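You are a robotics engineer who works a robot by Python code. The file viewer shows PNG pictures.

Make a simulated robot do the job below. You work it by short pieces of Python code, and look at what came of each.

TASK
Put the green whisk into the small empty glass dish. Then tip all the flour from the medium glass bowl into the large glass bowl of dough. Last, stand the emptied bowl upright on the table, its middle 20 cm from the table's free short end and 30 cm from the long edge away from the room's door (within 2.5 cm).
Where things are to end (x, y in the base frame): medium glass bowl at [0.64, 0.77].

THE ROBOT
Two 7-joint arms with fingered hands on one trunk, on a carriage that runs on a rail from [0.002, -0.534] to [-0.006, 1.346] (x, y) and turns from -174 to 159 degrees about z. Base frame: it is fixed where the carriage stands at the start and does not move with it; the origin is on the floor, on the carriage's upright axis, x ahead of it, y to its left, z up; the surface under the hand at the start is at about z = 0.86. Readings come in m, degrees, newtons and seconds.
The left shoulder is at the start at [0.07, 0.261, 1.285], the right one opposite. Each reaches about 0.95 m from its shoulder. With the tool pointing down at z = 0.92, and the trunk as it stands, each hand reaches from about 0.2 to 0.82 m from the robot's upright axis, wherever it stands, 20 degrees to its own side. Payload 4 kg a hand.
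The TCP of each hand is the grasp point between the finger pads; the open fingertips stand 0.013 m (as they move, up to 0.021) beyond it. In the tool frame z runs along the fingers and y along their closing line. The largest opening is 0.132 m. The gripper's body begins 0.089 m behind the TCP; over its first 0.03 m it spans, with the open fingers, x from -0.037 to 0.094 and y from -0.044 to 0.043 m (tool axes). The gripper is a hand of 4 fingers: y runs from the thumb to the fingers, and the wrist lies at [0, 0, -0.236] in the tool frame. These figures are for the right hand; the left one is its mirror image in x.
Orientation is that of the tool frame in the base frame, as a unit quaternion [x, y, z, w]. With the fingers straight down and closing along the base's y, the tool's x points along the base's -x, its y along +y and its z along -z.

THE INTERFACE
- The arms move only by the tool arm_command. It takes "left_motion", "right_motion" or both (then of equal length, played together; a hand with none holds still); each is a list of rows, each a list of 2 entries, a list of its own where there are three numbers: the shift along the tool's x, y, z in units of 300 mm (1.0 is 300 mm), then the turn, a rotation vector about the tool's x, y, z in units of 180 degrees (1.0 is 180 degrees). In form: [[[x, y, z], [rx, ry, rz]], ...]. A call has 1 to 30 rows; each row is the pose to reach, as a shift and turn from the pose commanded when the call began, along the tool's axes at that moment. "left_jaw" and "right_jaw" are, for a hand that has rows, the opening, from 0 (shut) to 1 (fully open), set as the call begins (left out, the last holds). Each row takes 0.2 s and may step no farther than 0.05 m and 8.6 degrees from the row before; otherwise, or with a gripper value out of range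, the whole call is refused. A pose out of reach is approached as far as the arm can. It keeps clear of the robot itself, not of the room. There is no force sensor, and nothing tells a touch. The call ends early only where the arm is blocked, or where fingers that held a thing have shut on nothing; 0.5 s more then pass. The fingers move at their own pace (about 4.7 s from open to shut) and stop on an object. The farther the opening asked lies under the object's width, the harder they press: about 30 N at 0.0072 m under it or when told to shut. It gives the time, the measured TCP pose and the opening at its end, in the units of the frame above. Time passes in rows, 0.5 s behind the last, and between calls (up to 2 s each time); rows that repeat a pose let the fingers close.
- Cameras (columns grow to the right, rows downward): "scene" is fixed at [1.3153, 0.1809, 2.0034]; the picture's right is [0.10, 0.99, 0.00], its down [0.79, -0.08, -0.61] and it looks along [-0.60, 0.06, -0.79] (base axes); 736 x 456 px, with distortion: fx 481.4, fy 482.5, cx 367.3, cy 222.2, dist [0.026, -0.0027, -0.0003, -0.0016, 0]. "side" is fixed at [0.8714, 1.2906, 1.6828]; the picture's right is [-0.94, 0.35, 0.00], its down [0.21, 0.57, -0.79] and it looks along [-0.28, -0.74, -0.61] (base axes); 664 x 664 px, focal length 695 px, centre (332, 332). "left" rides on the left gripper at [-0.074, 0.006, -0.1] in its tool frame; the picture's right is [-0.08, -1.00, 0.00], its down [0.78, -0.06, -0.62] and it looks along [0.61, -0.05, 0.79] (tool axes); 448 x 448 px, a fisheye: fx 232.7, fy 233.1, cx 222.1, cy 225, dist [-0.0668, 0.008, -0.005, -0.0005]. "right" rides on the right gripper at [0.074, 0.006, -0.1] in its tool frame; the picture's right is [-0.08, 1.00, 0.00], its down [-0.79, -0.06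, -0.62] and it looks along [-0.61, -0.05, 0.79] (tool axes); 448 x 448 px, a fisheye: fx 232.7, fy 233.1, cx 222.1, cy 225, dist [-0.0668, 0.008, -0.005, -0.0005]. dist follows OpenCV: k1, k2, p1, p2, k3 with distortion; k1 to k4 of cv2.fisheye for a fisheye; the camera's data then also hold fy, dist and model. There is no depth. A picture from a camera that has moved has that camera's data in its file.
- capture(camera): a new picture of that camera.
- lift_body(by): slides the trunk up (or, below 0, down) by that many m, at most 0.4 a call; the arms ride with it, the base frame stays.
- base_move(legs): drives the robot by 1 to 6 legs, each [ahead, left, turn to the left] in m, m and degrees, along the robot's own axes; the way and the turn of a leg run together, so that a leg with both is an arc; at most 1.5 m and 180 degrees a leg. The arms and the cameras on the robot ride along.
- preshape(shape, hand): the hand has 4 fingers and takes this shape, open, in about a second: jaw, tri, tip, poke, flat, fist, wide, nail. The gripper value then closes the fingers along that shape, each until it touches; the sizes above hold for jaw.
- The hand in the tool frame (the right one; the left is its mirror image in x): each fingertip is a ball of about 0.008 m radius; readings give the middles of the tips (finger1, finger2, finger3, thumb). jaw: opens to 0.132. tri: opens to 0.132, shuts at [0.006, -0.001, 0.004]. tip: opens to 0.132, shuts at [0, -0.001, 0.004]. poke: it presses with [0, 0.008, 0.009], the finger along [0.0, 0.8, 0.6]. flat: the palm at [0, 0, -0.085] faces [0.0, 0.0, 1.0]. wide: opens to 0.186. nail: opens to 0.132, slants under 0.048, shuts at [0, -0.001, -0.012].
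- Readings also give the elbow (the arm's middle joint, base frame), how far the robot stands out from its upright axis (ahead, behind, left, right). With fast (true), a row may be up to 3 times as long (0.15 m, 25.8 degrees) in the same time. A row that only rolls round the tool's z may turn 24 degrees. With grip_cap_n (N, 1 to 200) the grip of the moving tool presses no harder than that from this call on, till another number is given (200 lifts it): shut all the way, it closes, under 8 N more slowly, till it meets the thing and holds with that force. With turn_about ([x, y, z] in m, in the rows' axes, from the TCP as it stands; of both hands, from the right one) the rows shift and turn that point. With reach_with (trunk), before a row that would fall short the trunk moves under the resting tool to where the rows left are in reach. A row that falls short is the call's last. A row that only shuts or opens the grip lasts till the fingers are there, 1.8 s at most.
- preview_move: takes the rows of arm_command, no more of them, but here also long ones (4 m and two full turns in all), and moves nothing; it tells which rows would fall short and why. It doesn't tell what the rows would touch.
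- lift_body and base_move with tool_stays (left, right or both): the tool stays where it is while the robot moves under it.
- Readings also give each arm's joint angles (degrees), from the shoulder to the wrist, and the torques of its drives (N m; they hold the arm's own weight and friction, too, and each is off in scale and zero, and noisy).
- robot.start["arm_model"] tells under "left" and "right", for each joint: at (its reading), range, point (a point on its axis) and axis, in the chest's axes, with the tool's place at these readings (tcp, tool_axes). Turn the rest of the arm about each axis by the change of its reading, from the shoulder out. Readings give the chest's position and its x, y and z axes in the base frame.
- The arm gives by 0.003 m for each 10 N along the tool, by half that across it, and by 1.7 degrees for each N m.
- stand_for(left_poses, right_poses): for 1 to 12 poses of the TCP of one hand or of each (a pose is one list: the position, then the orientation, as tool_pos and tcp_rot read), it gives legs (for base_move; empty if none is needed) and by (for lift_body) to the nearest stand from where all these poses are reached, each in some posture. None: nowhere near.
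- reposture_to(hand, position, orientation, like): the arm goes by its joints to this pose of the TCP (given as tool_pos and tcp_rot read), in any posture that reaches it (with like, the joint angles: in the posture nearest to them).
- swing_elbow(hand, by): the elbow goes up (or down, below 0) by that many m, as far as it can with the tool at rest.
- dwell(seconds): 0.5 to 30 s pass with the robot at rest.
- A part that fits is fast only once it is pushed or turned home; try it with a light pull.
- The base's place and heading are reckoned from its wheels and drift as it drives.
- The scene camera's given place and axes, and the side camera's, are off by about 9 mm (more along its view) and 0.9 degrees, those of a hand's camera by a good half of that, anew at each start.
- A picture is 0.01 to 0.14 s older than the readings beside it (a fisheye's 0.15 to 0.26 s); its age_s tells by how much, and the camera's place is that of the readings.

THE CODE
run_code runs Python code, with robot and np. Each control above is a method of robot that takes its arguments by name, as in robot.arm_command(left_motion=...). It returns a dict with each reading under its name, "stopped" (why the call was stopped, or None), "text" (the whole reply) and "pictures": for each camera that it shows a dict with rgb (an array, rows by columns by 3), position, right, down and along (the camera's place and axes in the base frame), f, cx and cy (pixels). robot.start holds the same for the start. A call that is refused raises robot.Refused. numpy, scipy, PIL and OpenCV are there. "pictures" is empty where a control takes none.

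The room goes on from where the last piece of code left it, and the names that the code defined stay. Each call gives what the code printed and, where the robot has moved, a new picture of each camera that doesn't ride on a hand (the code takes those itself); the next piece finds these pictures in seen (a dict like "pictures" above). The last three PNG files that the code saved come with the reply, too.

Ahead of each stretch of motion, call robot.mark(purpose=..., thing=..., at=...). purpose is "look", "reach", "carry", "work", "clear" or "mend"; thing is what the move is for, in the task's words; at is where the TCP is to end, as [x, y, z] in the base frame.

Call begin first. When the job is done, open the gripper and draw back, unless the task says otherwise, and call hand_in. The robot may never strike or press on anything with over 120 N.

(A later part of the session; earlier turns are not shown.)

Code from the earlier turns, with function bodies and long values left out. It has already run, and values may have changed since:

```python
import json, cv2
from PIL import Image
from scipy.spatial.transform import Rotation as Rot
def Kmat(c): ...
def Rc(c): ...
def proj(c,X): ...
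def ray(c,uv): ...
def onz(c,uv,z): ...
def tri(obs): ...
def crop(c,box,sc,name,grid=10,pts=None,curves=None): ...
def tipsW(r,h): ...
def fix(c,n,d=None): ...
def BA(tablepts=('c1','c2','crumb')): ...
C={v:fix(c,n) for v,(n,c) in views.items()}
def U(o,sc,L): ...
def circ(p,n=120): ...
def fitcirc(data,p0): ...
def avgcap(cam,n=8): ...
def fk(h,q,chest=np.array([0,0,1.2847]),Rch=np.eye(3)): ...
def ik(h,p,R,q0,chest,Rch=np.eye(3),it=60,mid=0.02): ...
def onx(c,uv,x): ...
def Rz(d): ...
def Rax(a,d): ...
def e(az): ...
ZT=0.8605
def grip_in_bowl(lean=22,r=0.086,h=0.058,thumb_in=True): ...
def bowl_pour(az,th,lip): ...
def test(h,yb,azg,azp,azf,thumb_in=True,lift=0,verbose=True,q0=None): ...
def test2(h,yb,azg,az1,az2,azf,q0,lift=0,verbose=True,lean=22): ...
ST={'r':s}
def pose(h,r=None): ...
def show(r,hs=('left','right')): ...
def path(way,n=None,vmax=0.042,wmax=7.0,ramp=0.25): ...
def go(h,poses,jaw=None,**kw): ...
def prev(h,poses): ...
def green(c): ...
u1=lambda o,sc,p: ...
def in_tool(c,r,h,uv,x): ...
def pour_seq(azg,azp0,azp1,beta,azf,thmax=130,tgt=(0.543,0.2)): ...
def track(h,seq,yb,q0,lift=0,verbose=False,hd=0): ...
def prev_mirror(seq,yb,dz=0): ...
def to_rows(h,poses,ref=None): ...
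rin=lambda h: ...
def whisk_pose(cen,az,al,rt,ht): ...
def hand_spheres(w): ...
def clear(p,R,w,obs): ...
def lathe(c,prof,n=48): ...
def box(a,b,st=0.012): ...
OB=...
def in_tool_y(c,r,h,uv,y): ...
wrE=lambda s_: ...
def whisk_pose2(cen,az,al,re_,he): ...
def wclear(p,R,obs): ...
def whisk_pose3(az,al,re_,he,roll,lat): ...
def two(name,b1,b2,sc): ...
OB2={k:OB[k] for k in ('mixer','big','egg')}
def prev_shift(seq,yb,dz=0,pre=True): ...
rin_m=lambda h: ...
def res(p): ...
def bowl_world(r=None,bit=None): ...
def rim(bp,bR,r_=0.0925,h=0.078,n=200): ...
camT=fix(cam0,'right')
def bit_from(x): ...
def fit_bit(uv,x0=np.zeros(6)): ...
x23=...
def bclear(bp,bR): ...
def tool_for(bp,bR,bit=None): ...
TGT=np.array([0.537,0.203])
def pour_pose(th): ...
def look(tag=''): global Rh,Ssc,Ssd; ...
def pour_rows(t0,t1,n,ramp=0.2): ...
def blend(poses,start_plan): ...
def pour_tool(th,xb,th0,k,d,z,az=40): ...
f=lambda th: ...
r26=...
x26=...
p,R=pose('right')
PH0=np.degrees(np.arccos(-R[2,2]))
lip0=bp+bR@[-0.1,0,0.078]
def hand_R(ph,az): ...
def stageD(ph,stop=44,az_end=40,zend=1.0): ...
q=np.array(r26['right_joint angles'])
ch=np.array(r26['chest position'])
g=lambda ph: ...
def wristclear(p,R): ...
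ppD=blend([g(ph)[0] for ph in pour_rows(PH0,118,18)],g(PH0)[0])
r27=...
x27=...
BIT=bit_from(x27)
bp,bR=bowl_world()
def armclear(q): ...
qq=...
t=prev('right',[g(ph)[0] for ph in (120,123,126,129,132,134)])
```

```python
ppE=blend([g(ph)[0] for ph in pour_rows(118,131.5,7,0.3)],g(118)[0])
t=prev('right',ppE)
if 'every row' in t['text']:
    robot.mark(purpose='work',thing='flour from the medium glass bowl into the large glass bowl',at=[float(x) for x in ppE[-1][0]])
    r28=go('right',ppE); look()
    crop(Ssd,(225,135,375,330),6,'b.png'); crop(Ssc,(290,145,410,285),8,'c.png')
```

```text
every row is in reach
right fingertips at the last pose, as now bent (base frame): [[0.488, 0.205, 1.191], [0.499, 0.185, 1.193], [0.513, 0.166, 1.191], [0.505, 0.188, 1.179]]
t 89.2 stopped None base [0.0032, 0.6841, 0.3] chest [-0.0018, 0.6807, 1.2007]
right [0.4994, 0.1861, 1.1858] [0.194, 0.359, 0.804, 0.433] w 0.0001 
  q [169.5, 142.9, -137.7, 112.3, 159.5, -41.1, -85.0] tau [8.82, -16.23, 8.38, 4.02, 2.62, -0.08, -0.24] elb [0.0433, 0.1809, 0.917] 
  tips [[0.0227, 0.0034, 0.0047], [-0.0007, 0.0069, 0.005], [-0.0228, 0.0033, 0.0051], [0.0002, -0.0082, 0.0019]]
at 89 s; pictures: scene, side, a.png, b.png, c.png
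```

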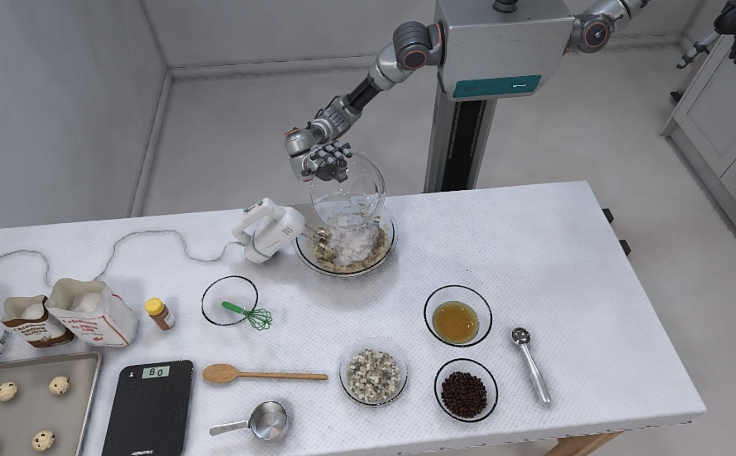

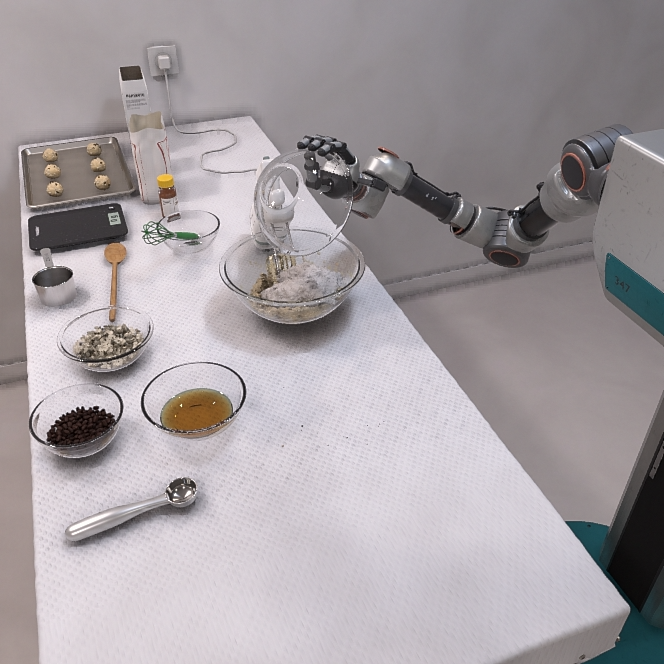

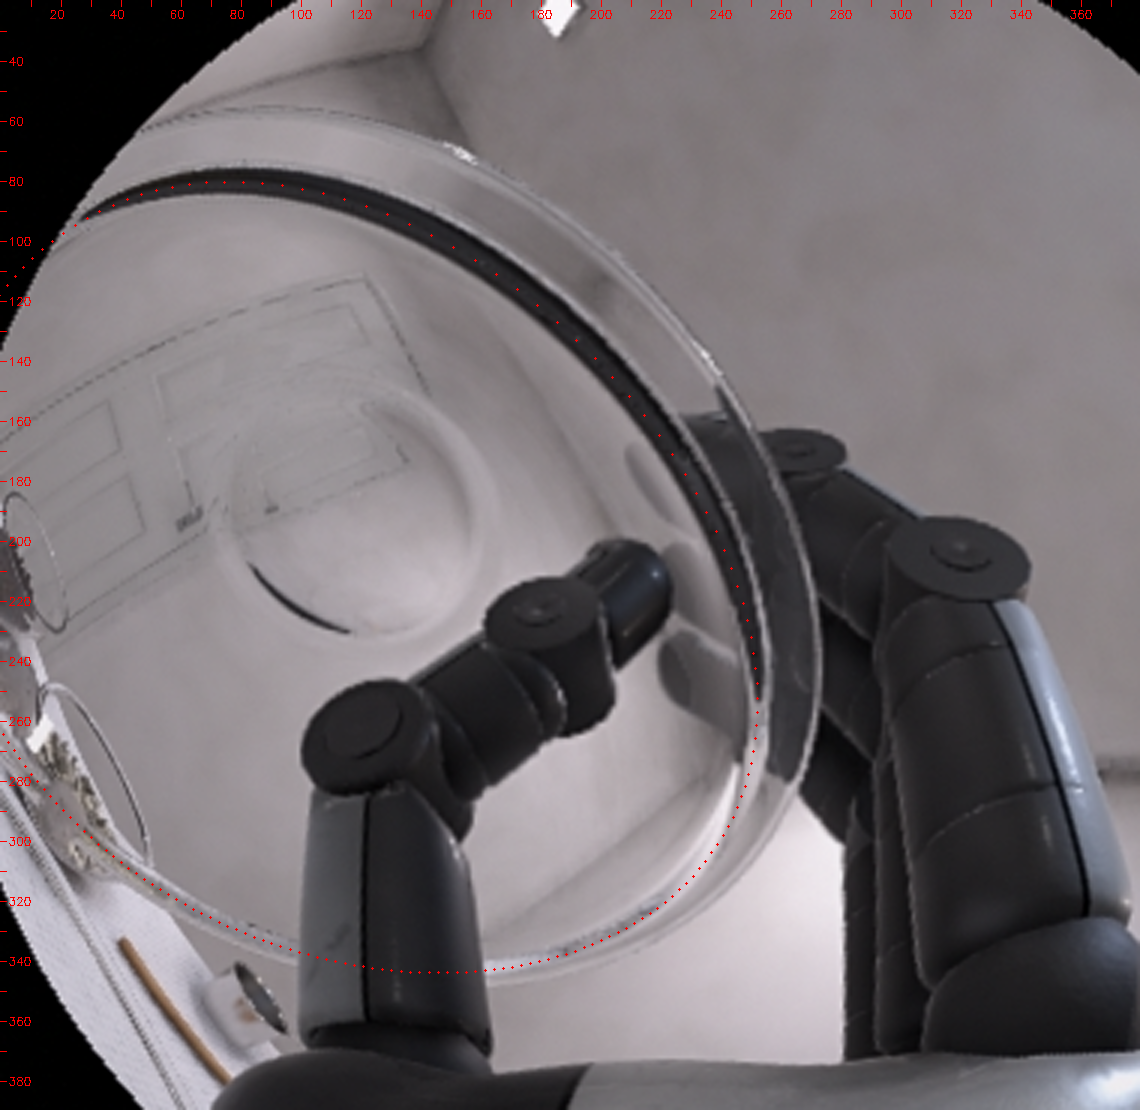

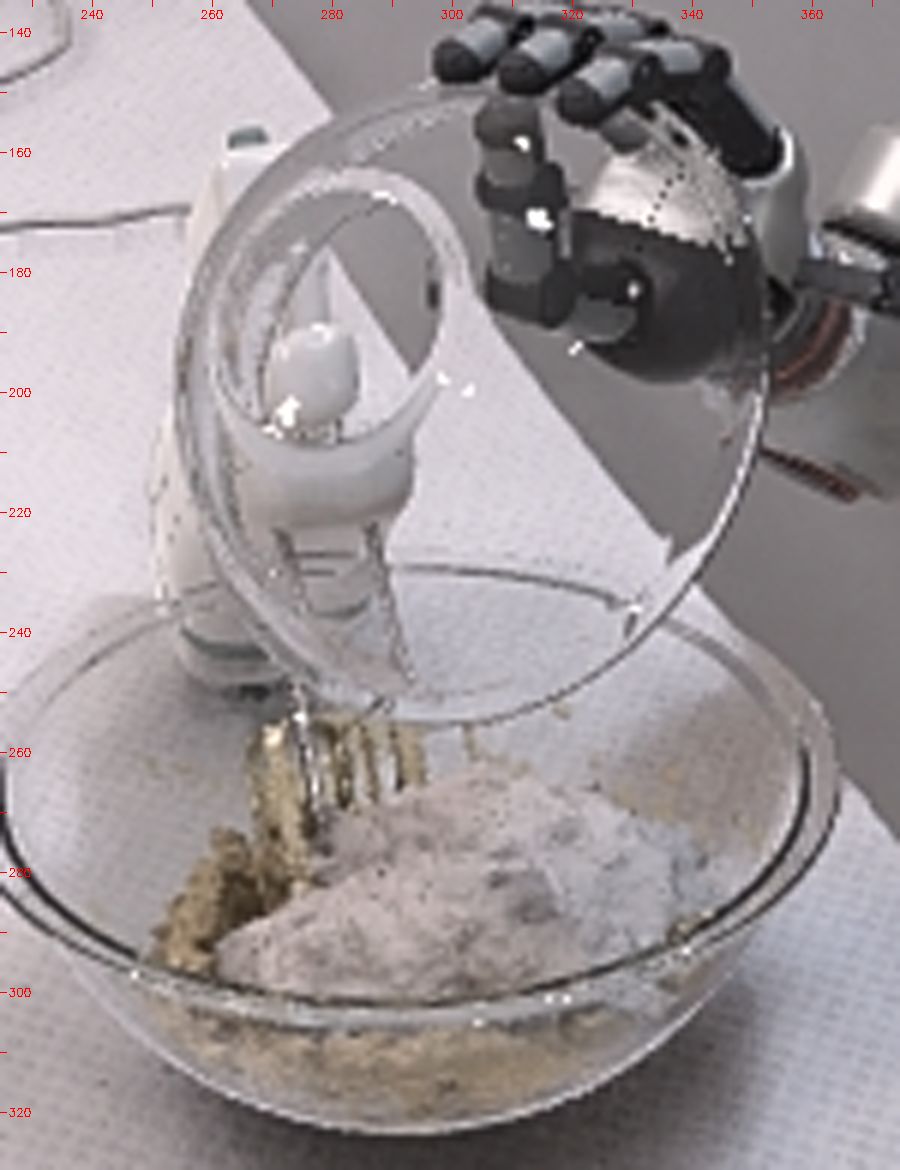

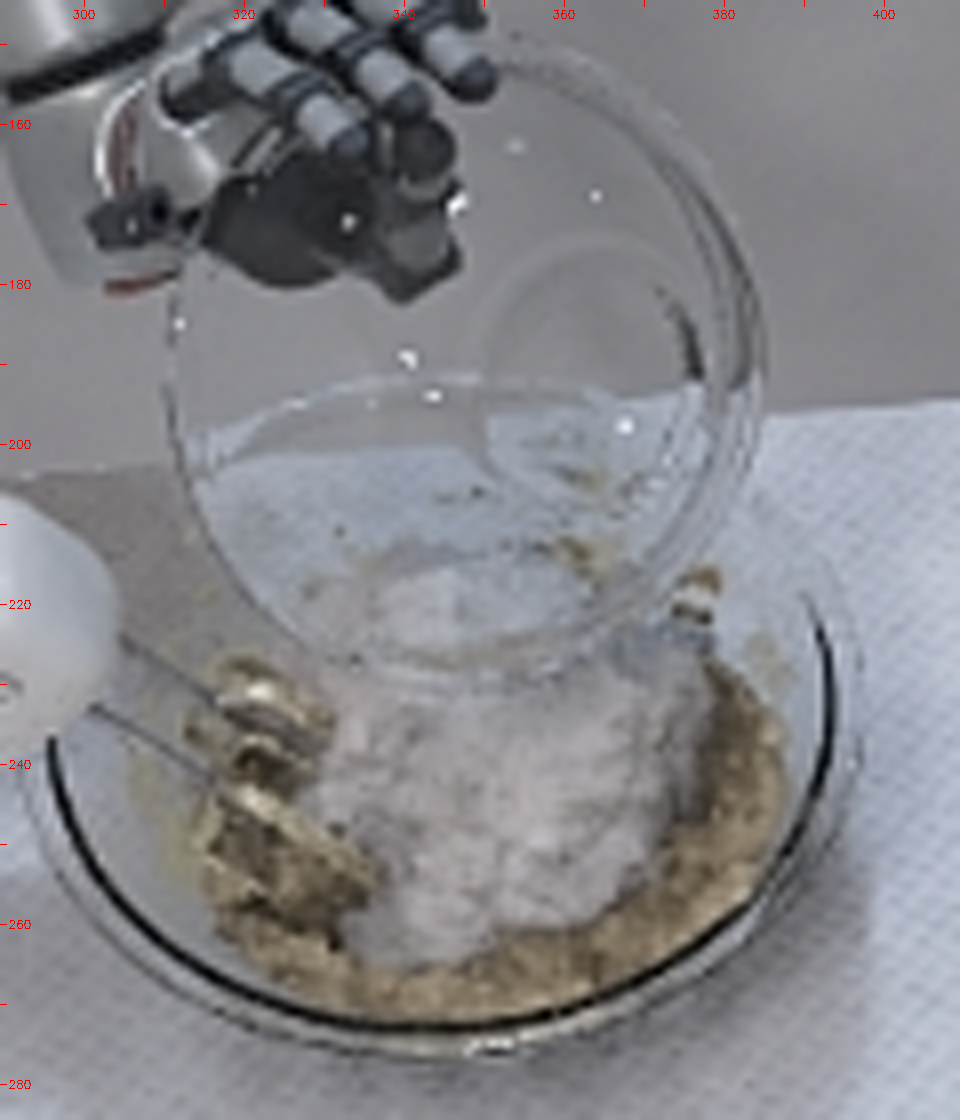

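```python
Rn=avgcap('right',4)
a=cv2.resize(Rh['rgb'][170:330,0:90],None,fx=6,fy=6,interpolation=cv2.INTER_CUBIC); b=cv2.resize(Rn['rgb'][170:330,0:90],None,fx=6,fy=6,interpolation=cv2.INTER_CUBIC)
Image.fromarray(np.hstack([a,b])).save('a.png')
Sn=avgcap('side',6); crop(Sn,(255,215,345,275),12,'b.png',grid=5)
bw=bowl_world(); cR=fix(Rn,'right')
rr=rim(*bw,r_=0.088,h=0.07,n=72); uv=proj(cR,rr); k=np.linalg.norm(uv-[5,242],axis=1).argmin(); print(rr[k],uv[k],proj(C['side'],rr[k]),proj(C['scene'],rr[k]))
L=avgcap('left',2); crop(L,(0,0,448,448),2,'c.png')
```

```text
[0.5637 0.2465 1.0401] [  0.4704 242.4598] [[290.7949 247.2524]] [[369.1775 217.802 ]]
at 91 s; pictures: a.png, b.png, c.png
```

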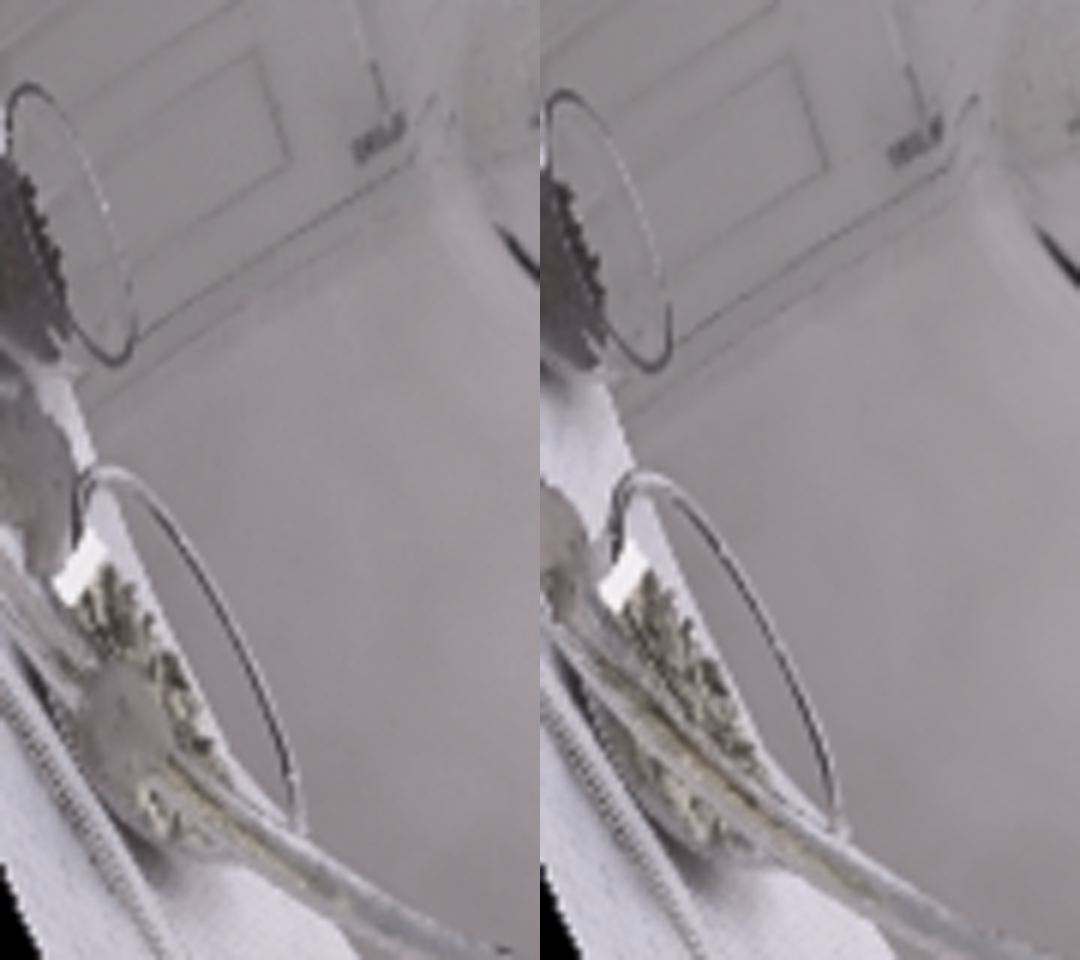

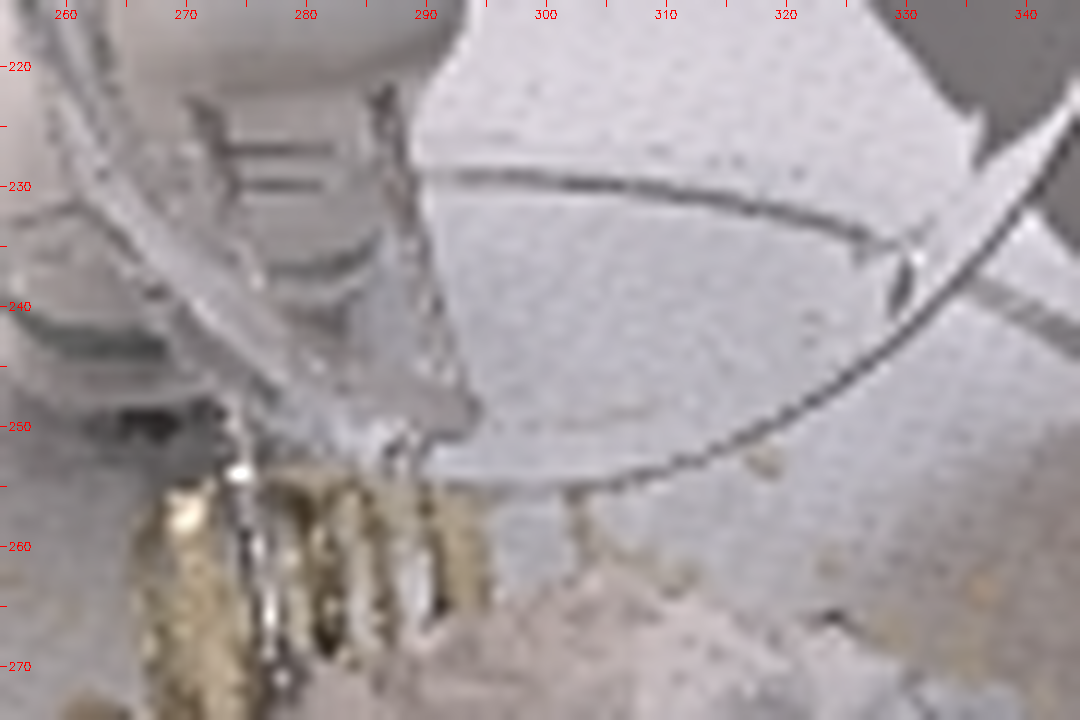

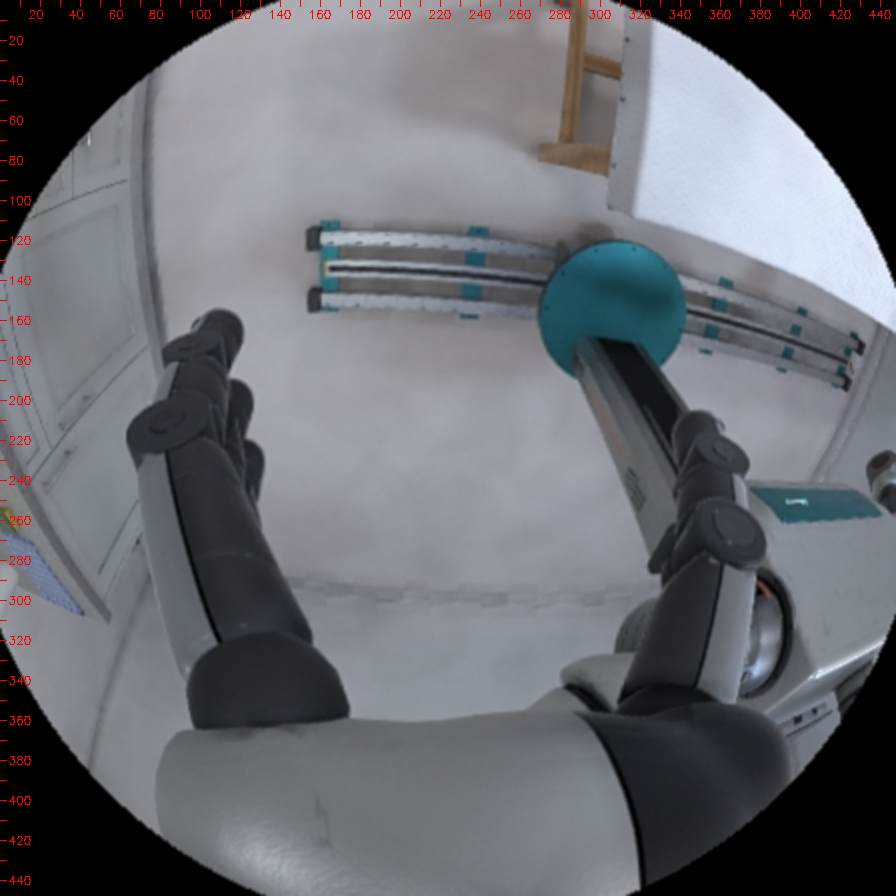

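```python
def lipcrop(c): return cv2.resize(c['rgb'][170:330,0:90],None,fx=6,fy=6,interpolation=cv2.INTER_CUBIC)
Ra=avgcap('right',2)
print(Rn['rgb'][254:268,0:5].mean((0,1)),Ra['rgb'][254:268,0:5].mean((0,1)))
Image.fromarray(np.hstack([lipcrop(Rn),lipcrop(Ra)])).save('a.png')
crop(avgcap('side',4),(255,215,345,275),12,'b.png',grid=5)
```

```text
[133.5    124.2571 125.8   ] [129.6571 120.6    122.2143]
at 91 s; pictures: a.png, b.png
```

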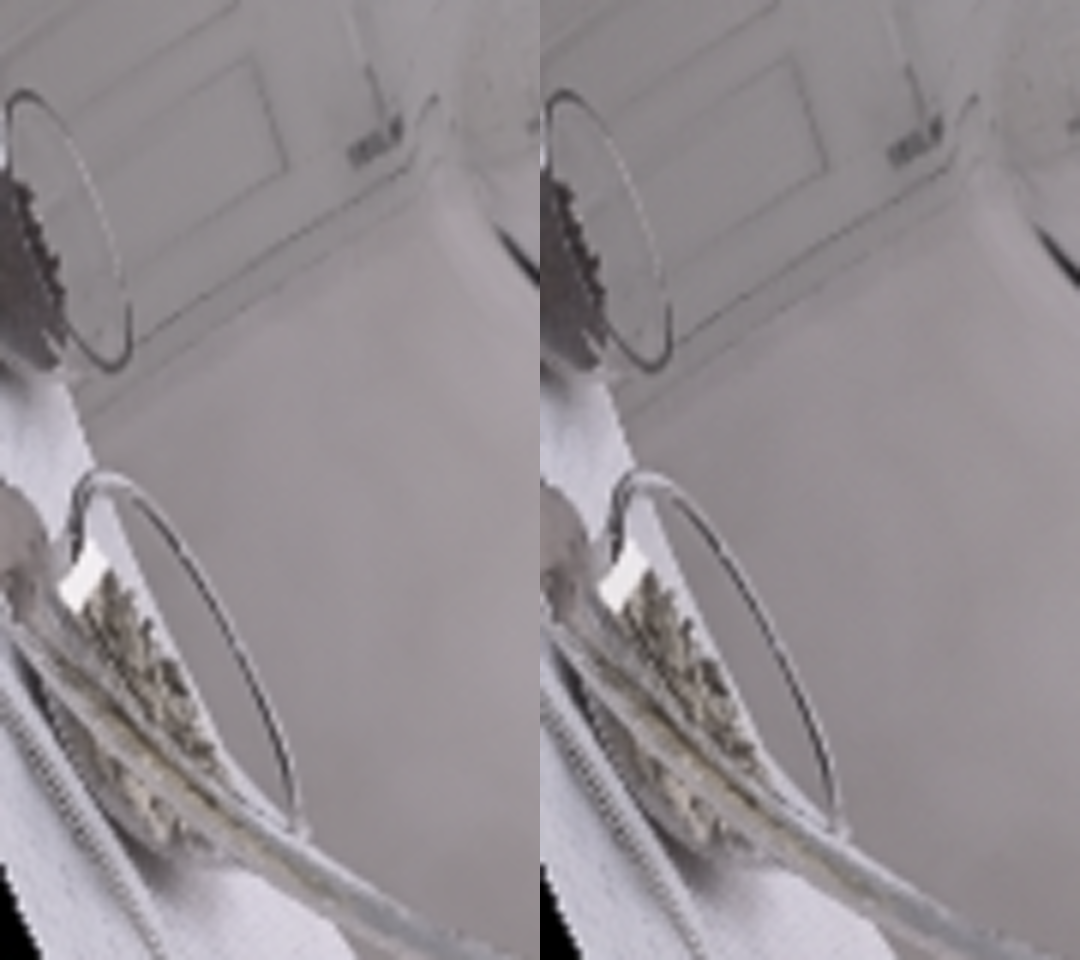

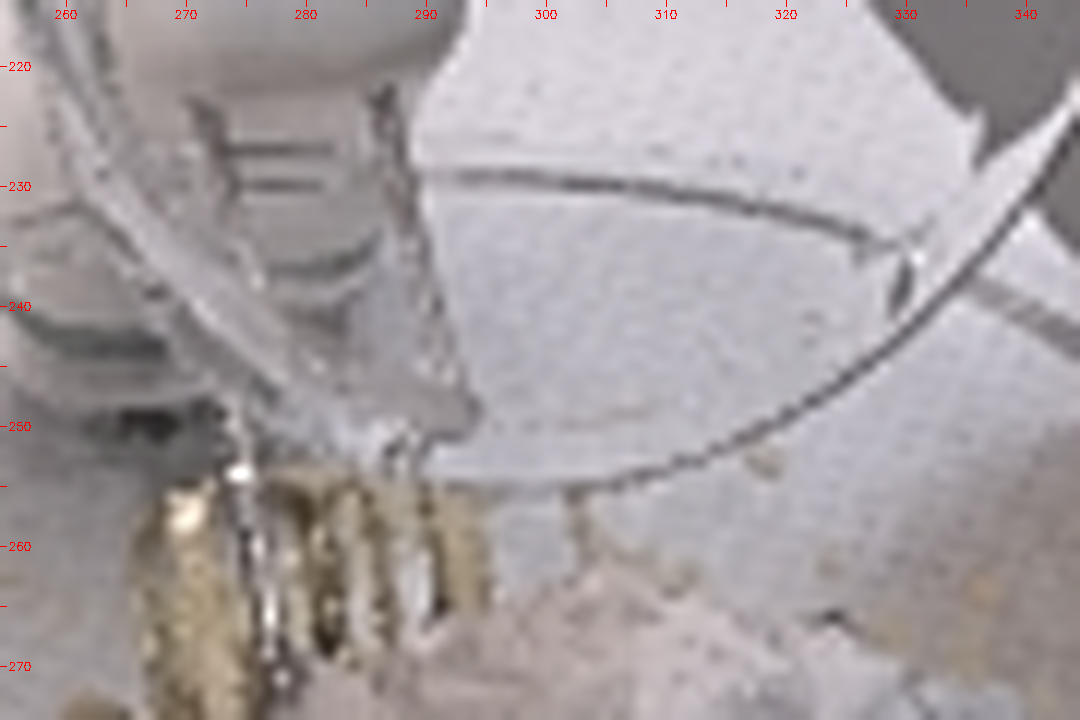

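```python
r29=robot.dwell(seconds=2); ST['r']=r29; show(r29,('right',))
Rb=avgcap('right',2)
Image.fromarray(np.hstack([lipcrop(Ra),lipcrop(Rb)])).save('a.png')
crop(avgcap('side',4),(255,215,345,275),12,'b.png',grid=5)
```

```text
t 92.6 stopped None base [0.0032, 0.6841, 0.3] chest [-0.0017, 0.6808, 1.2007]
right [0.4994, 0.1862, 1.1855] [0.195, 0.36, 0.803, 0.432] w 0.0002 
  q [169.5, 142.9, -137.7, 112.4, 159.5, -41.1, -84.9] tau [8.44, -17.22, 8.3, 4.19, 2.64, -0.02, -0.28] elb [0.0433, 0.1809, 0.917] 
  tips [[0.0227, 0.0031, 0.0049], [-0.0007, 0.0069, 0.005], [-0.0228, 0.0033, 0.0051], [0.0, -0.0089, 0.0017]]
at 93 s; pictures: scene, side, a.png, b.png
```

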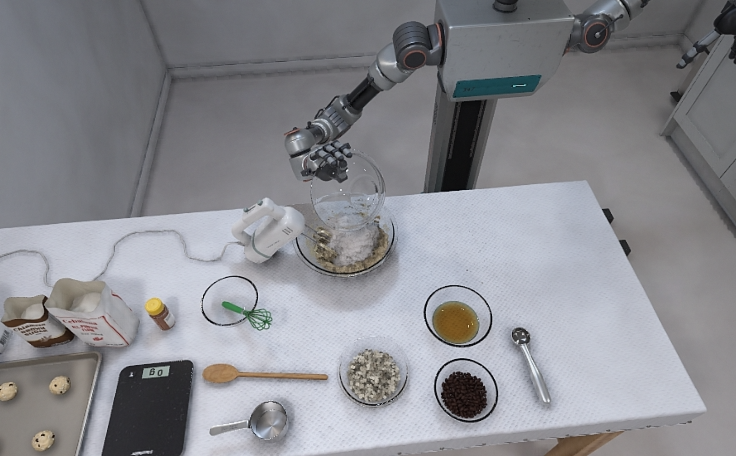

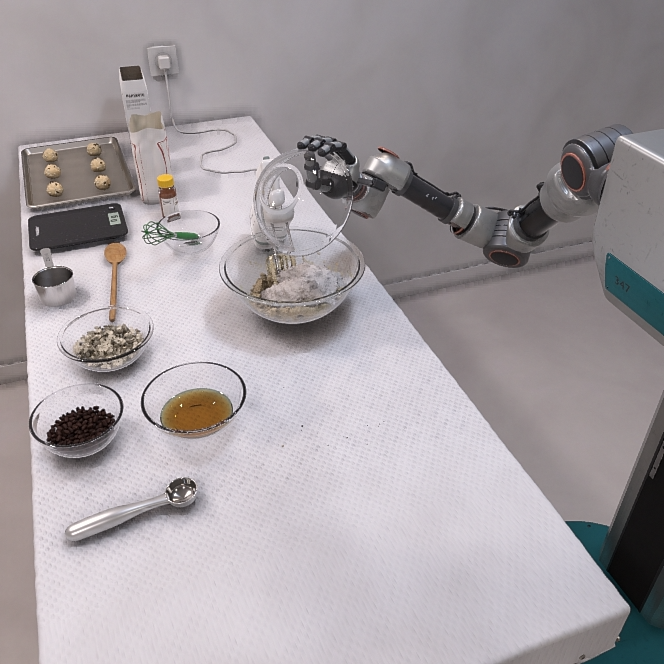

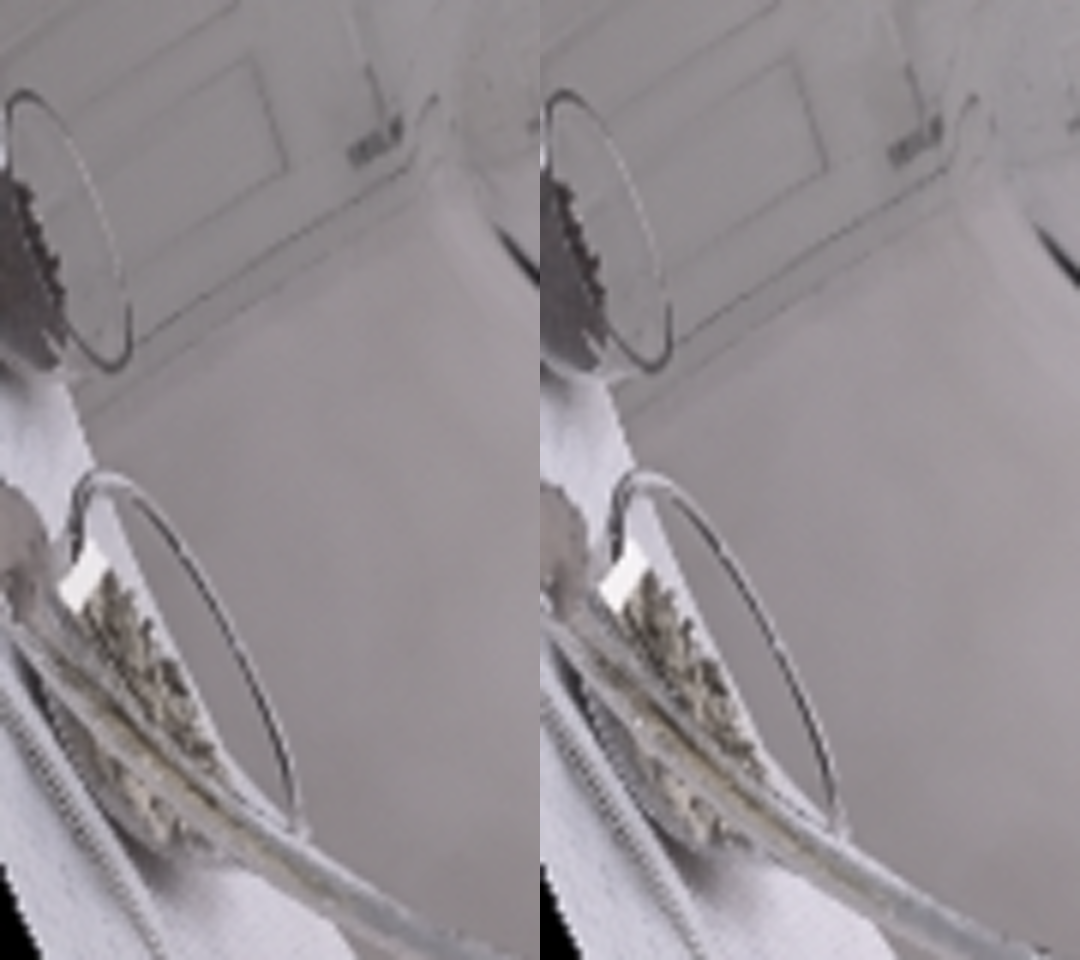

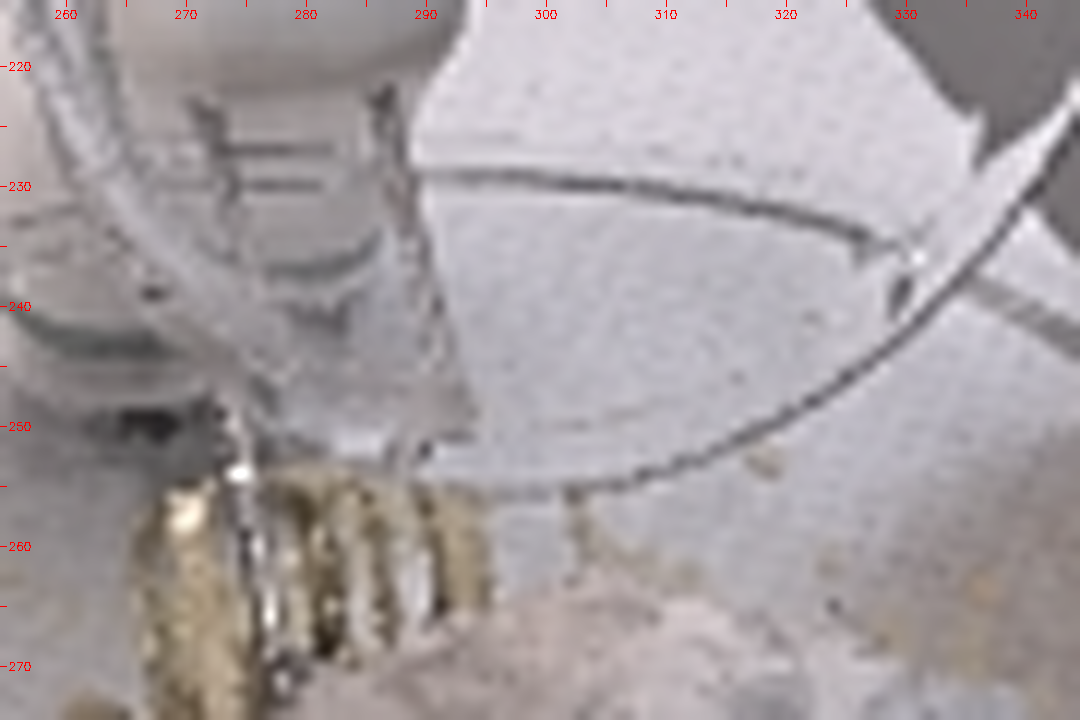

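```python
p,R=pose('right'); dv=-0.022*e(33.5)
pp=[(p+dv,R),(p,R),(p+dv,R),(p+0.2*dv,R)]
print([clear(a,b,0.003,OB2) for a,b in pp[:2]],bclear(p+dv+R@BIT[0],R@BIT[1]))
t=prev('right',pp)
if 'every row' in t['text']:
    robot.mark(purpose='work',thing='flour from the medium glass bowl into the large glass bowl',at=[float(x) for x in pp[-1][0]])
    r30=go('right',pp)
    Rc_=avgcap('right',2)
    Image.fromarray(np.hstack([lipcrop(Rb),lipcrop(Rc_)])).save('a.png')
    crop(avgcap('side',2),(255,215,345,275),12,'b.png',grid=5)
    crop(Rc_,(0,20,380,390),2.5,'c.png',curves=[proj(camT,rim(*BIT))])
```

```text
[{'mixer': 0.0639, 'big': 0.0513, 'egg': 0.3754, 'table': 0.1062}, {'mixer': 0.0594, 'big': 0.0342, 'egg': 0.357, 'table': 0.1062}] {'big': 0.086, 'mixer': 0.062, 'egg': 0.259}
every row is in reach
right fingertips at the last pose, as now bent (base frame): [[0.485, 0.203, 1.19], [0.495, 0.182, 1.193], [0.509, 0.164, 1.191], [0.502, 0.187, 1.179]]
t 94.6 stopped None base [0.0032, 0.6841, 0.3] chest [-0.0021, 0.6807, 1.2007]
right [0.4969, 0.1844, 1.1835] [0.194, 0.359, 0.804, 0.433] w 0.0001 
  q [169.5, 143.6, -137.1, 112.6, 158.6, -41.6, -84.2] tau [7.96, -16.73, 8.26, 4.08, 2.65, 0.05, -0.3] elb [0.0417, 0.1822, 0.917] 
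  tips [[0.0227, 0.0031, 0.0049], [-0.0007, 0.0069, 0.005], [-0.0228, 0.0033, 0.0051], [0.0, -0.0089, 0.0017]]
at 95 s; pictures: scene, side, a.png, b.png, c.png
```

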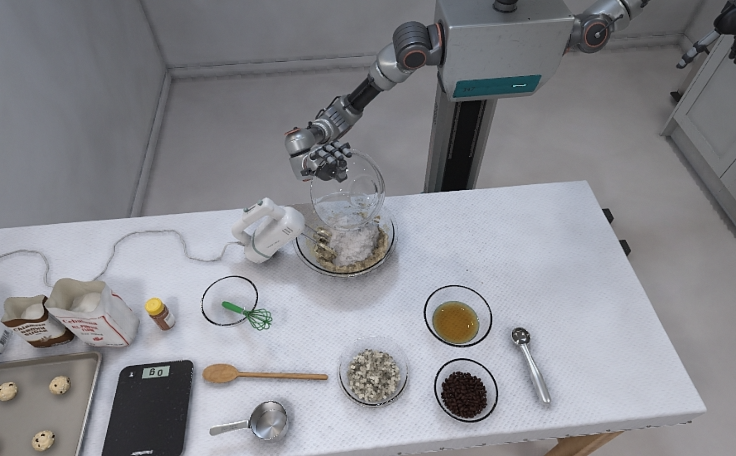

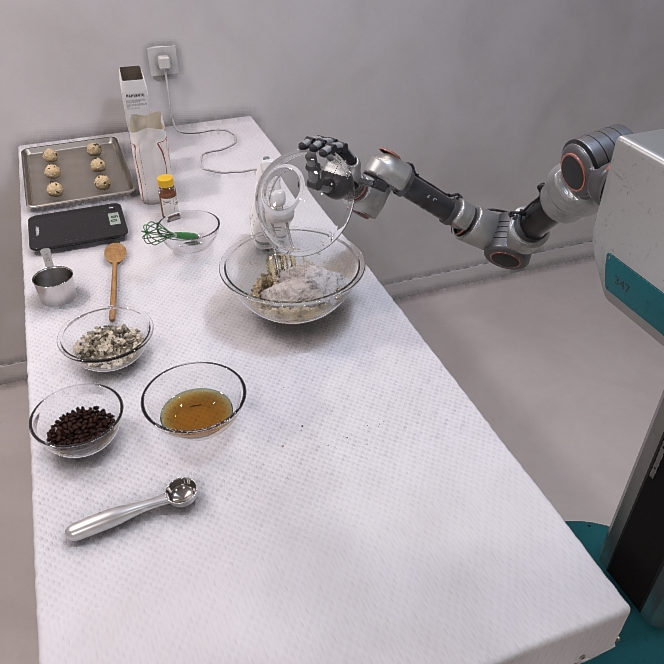

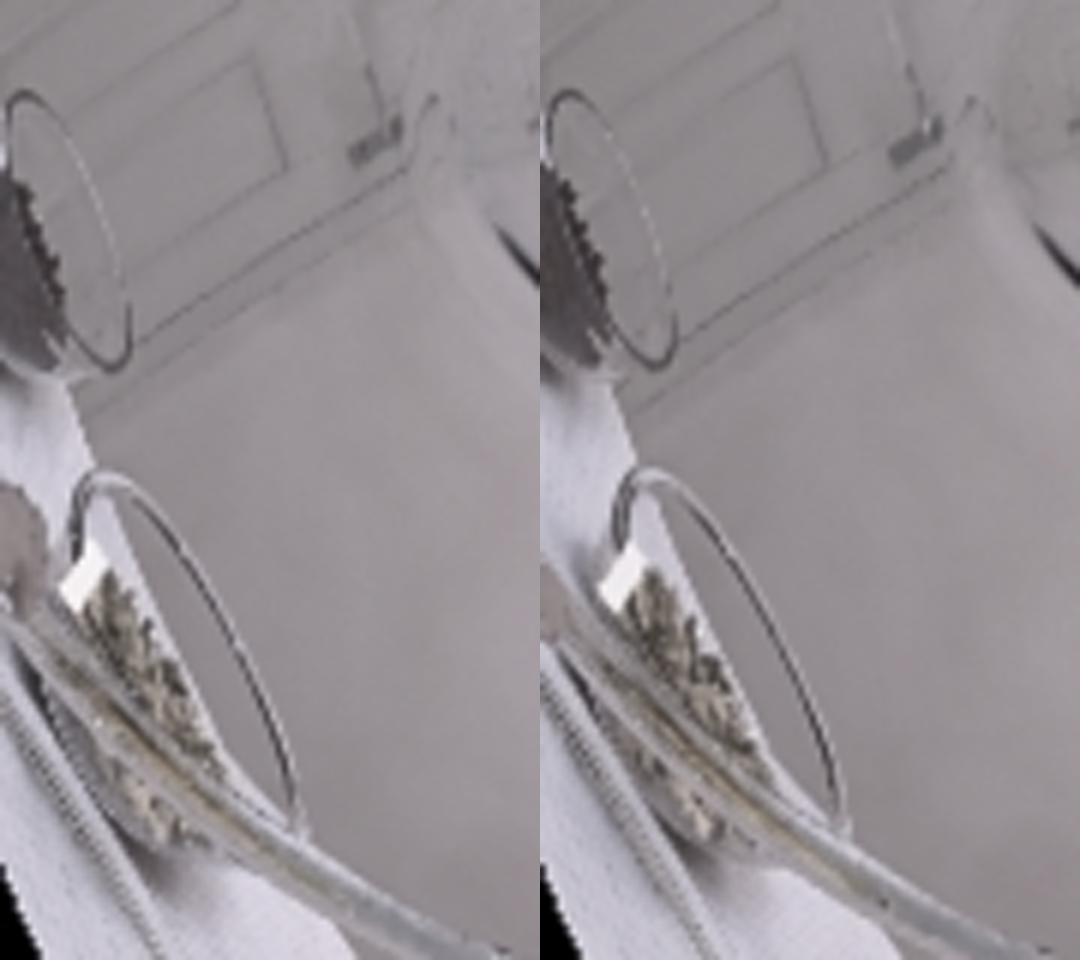

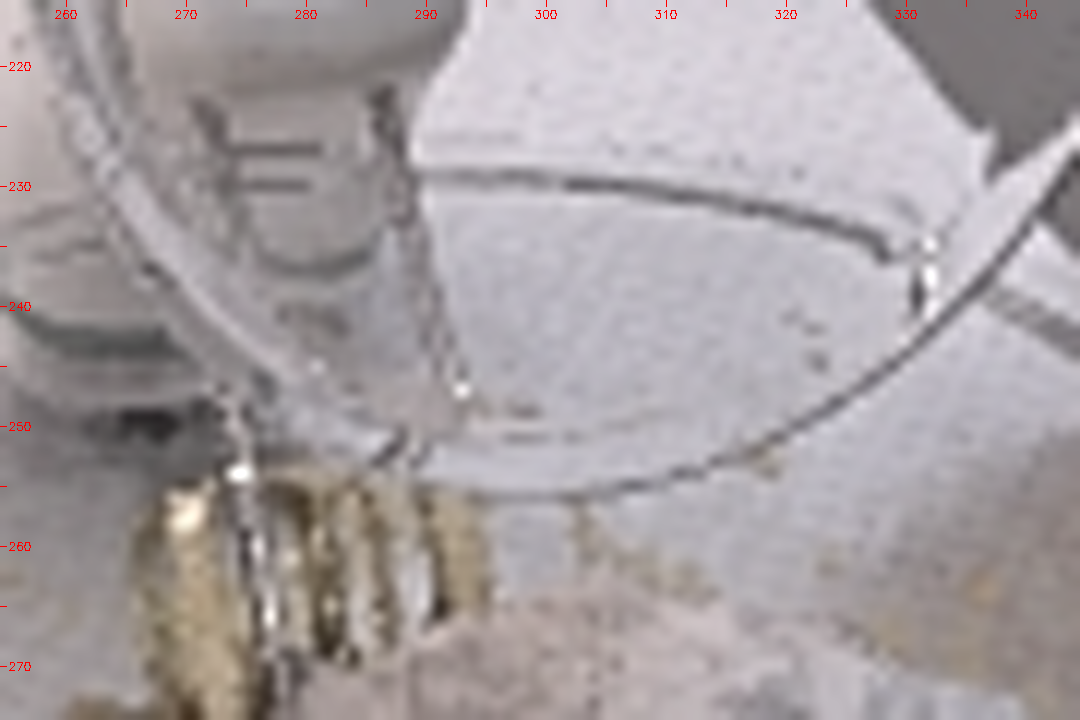

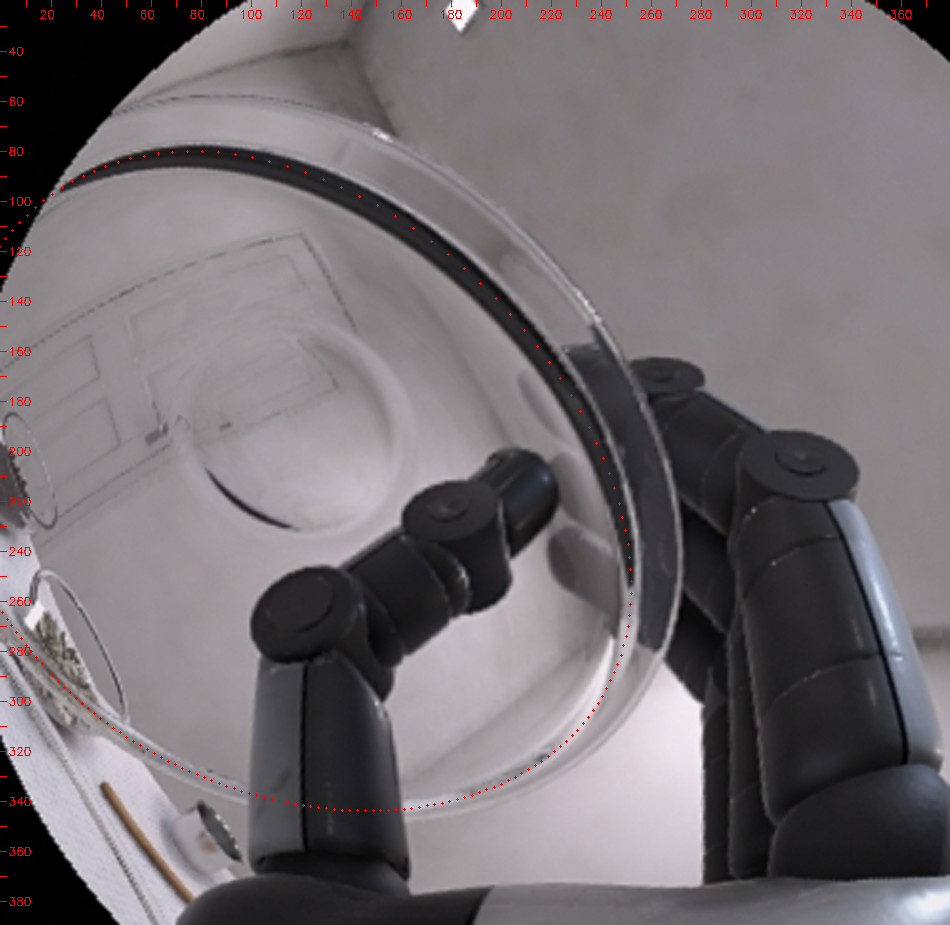

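```python
Rd_=avgcap('right',3)
Image.fromarray(np.hstack([lipcrop(Rc_),lipcrop(Rd_)])).save('a.png')
crop(avgcap('side',4),(255,215,345,275),12,'b.png',grid=5)
xe=x23.copy(); xe[0]=-6.5; BITE=bit_from(xe)
GOAL=np.array([0.638,0.768,ZT])
p0,R0=pose('right')
way1=[(p0,R0),(np.array([0.545,0.215,1.20]),hand_R(105,36)),(np.array([0.58,0.255,1.205]),hand_R(65,42)),(np.array([0.615,0.33,1.195]),hand_R(20,52)),(np.array([0.625,0.43,1.16]),hand_R(-18,66)),(np.array([0.60,0.54,1.11]),hand_R(-38,88))]
ppF=path(way1,n=30,vmax=0.04,wmax=7,ramp=0.14)
def steps(pp): 
    a=[pose('right')]+pp; return max(np.linalg.norm(a[i+1][0]-a[i][0]) for i in range(len(pp))),max(np.degrees(Rot.from_matrix(a[i+1][1]@a[i][1].T).magnitude()) for i in range(len(pp)))
print(steps(ppF))
for p,R in ppF[::2]:
    ph=np.degrees(np.arctan2(R[2,1],-R[2,2])); out=[]
    for hang in (60,88):
        x=x27.copy(); x[0]=np.clip(ph+37-hang,-7,41); b=bit_from(x); out.append(bclear(p+R@b[0],R@b[1]))
    print(round(ph),p,out,clear(p,R,.003,OB2))
t=prev('right',ppF)
for azf in (150,165,180,195):
    way2=[way1[-1],tool_for(np.array([0.60,0.62,ZT+0.14]),Rz(88+(azf-88)*.5),BITE),tool_for(GOAL+[-0.004,-0.015,0.07],Rz(azf-6),BITE),tool_for(GOAL+[0,0,0.02],Rz(azf),BITE)]
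    pp2=path(way2,n=12); print(azf); t=prev('right',ppF[1::2]+pp2+[tool_for(GOAL,Rz(azf),BITE)])
    qq=np.array([110,10,-118,88,113,-104,0.])
    for a,b in pp2: qq,ep,er,pts=ik('right',a,b,qq,ch,Rz(.3),it=20,mid=.03)
    print(qq.round(),round(ep,3),pts[3].round(2),pts[5].round(2))
```

```text
(np.float64(0.029381263454230797), np.float64(7.111841070450486))
132 [0.4976 0.1848 1.1838] [{'big': 0.08, 'mixer': 0.07, 'egg': 0.242}, {'big': 0.08, 'mixer': 0.07, 'egg': 0.242}] {'mixer': 0.0586, 'big': 0.0352, 'egg': 0.3581, 'table': 0.1049}
125 [0.5117 0.1927 1.1891] [{'big': 0.078, 'mixer': 0.073, 'egg': 0.24}, {'big': 0.078, 'mixer': 0.073, 'egg': 0.24}] {'mixer': 0.0654, 'big': 0.0546, 'egg': 0.3542, 'table': 0.1318}
111 [0.5365 0.2083 1.1979] [{'big': 0.081, 'mixer': 0.078, 'egg': 0.238}, {'big': 0.081, 'mixer': 0.078, 'egg': 0.238}] {'mixer': 0.0862, 'big': 0.102, 'egg': 0.3494, 'table': 0.19}
97 [0.5537 0.223  1.2016] [{'big': 0.086, 'mixer': 0.077, 'egg': 0.242}, {'big': 0.086, 'mixer': 0.077, 'egg': 0.242}] {'mixer': 0.0995, 'big': 0.155, 'egg': 0.3475, 'table': 0.2499}
83 [0.566  0.236  1.2038] [{'big': 0.096, 'mixer': 0.077, 'egg': 0.249}, {'big': 0.089, 'mixer': 0.085, 'egg': 0.236}] {'mixer': 0.1232, 'big': 0.2095, 'egg': 0.3389, 'table': 0.2939}
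69 [0.5768 0.2503 1.2049] [{'big': 0.111, 'mixer': 0.08, 'egg': 0.262}, {'big': 0.085, 'mixer': 0.1, 'egg': 0.222}] {'mixer': 0.1607, 'big': 0.2251, 'egg': 0.3306, 'table': 0.3076}
55 [0.5888 0.2685 1.2044] [{'big': 0.117, 'mixer': 0.092, 'egg': 0.254}, {'big': 0.078, 'mixer': 0.12, 'egg': 0.206}] {'mixer': 0.2004, 'big': 0.2219, 'egg': 0.32, 'table': 0.321}
41 [0.6012 0.2905 1.2017] [{'big': 0.106, 'mixer': 0.108, 'egg': 0.233}, {'big': 0.071, 'mixer': 0.138, 'egg': 0.191}] {'mixer': 0.2262, 'big': 0.218, 'egg': 0.3072, 'table': 0.3215}
27 [0.6115 0.3158 1.1975] [{'big': 0.094, 'mixer': 0.127, 'egg': 0.211}, {'big': 0.078, 'mixer': 0.139, 'egg': 0.192}] {'mixer': 0.2529, 'big': 0.2152, 'egg': 0.2933, 'table': 0.3191}
14 [0.6175 0.3441 1.1918] [{'big': 0.085, 'mixer': 0.146, 'egg': 0.194}, {'big': 0.085, 'mixer': 0.146, 'egg': 0.194}] {'mixer': 0.283, 'big': 0.2134, 'egg': 0.2772, 'table': 0.3157}
0 [0.6221 0.377  1.1808] [{'big': 0.091, 'mixer': 0.163, 'egg': 0.192}, {'big': 0.091, 'mixer': 0.163, 'egg': 0.192}] {'mixer': 0.3169, 'big': 0.211, 'egg': 0.2581, 'table': 0.3068}
-13 [0.6248 0.415  1.1659] [{'big': 0.097, 'mixer': 0.19, 'egg': 0.184}, {'big': 0.097, 'mixer': 0.19, 'egg': 0.184}] {'mixer': 0.3502, 'big': 0.212, 'egg': 0.2377, 'table': 0.2901}
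-24 [0.6219 0.4598 1.1476] [{'big': 0.103, 'mixer': 0.225, 'egg': 0.17}, {'big': 0.103, 'mixer': 0.225, 'egg': 0.17}] {'mixer': 0.3841, 'big': 0.2196, 'egg': 0.2191, 'table': 0.2703}
-33 [0.6087 0.5115 1.1236] [{'big': 0.115, 'mixer': 0.268, 'egg': 0.155}, {'big': 0.115, 'mixer': 0.268, 'egg': 0.155}] {'mixer': 0.4255, 'big': 0.2355, 'egg': 0.2058, 'table': 0.2454}
-38 [0.6004 0.5387 1.1106] [{'big': 0.126, 'mixer': 0.293, 'egg': 0.149}, {'big': 0.126, 'mixer': 0.293, 'egg': 0.149}] {'mixer': 0.4485, 'big': 0.2479, 'egg': 0.2038, 'table': 0.2323}
every row is in reach
right fingertips at the last pose, as now bent (base frame): [[0.576, 0.538, 1.104], [0.599, 0.54, 1.102], [0.622, 0.537, 1.104], [0.599, 0.53, 1.114]]
150
every row is in reach
right fingertips at the last pose, as now bent (base frame): [[0.555, 0.787, 0.901], [0.564, 0.808, 0.898], [0.578, 0.827, 0.9], [0.573, 0.804, 0.911]]
[  92.  -18. -113.   86.   63.  -98.  -42.] 0.0 [0.41 0.56 1.2 ] [0.43 0.89 1.1 ]
165
every row is in reach
right fingertips at the last pose, as now bent (base frame): [[0.553, 0.765, 0.901], [0.556, 0.788, 0.898], [0.564, 0.81, 0.9], [0.565, 0.786, 0.911]]
[  93.   -9. -114.  101.   54.  -93.  -48.] 0.0 [0.43 0.51 1.21] [0.4  0.83 1.1 ]
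180
every row is in reach
right fingertips at the last pose, as now bent (base frame): [[0.555, 0.743, 0.901], [0.553, 0.766, 0.898], [0.555, 0.789, 0.9], [0.562, 0.766, 0.911]]
[  90.    1. -114.  112.   42.  -89.  -59.] 0.0 [0.44 0.44 1.19] [0.39 0.77 1.1 ]
195
every row is in reach
right fingertips at the last pose, as now bent (base frame): [[0.564, 0.723, 0.901], [0.555, 0.744, 0.898], [0.551, 0.767, 0.9], [0.565, 0.747, 0.911]]
[  84.   12. -110.  118.   31.  -82.  -76.] 0.0 [0.44 0.37 1.15] [0.4  0.71 1.1 ]
at 95 s; pictures: scene, side, a.png, b.png
```

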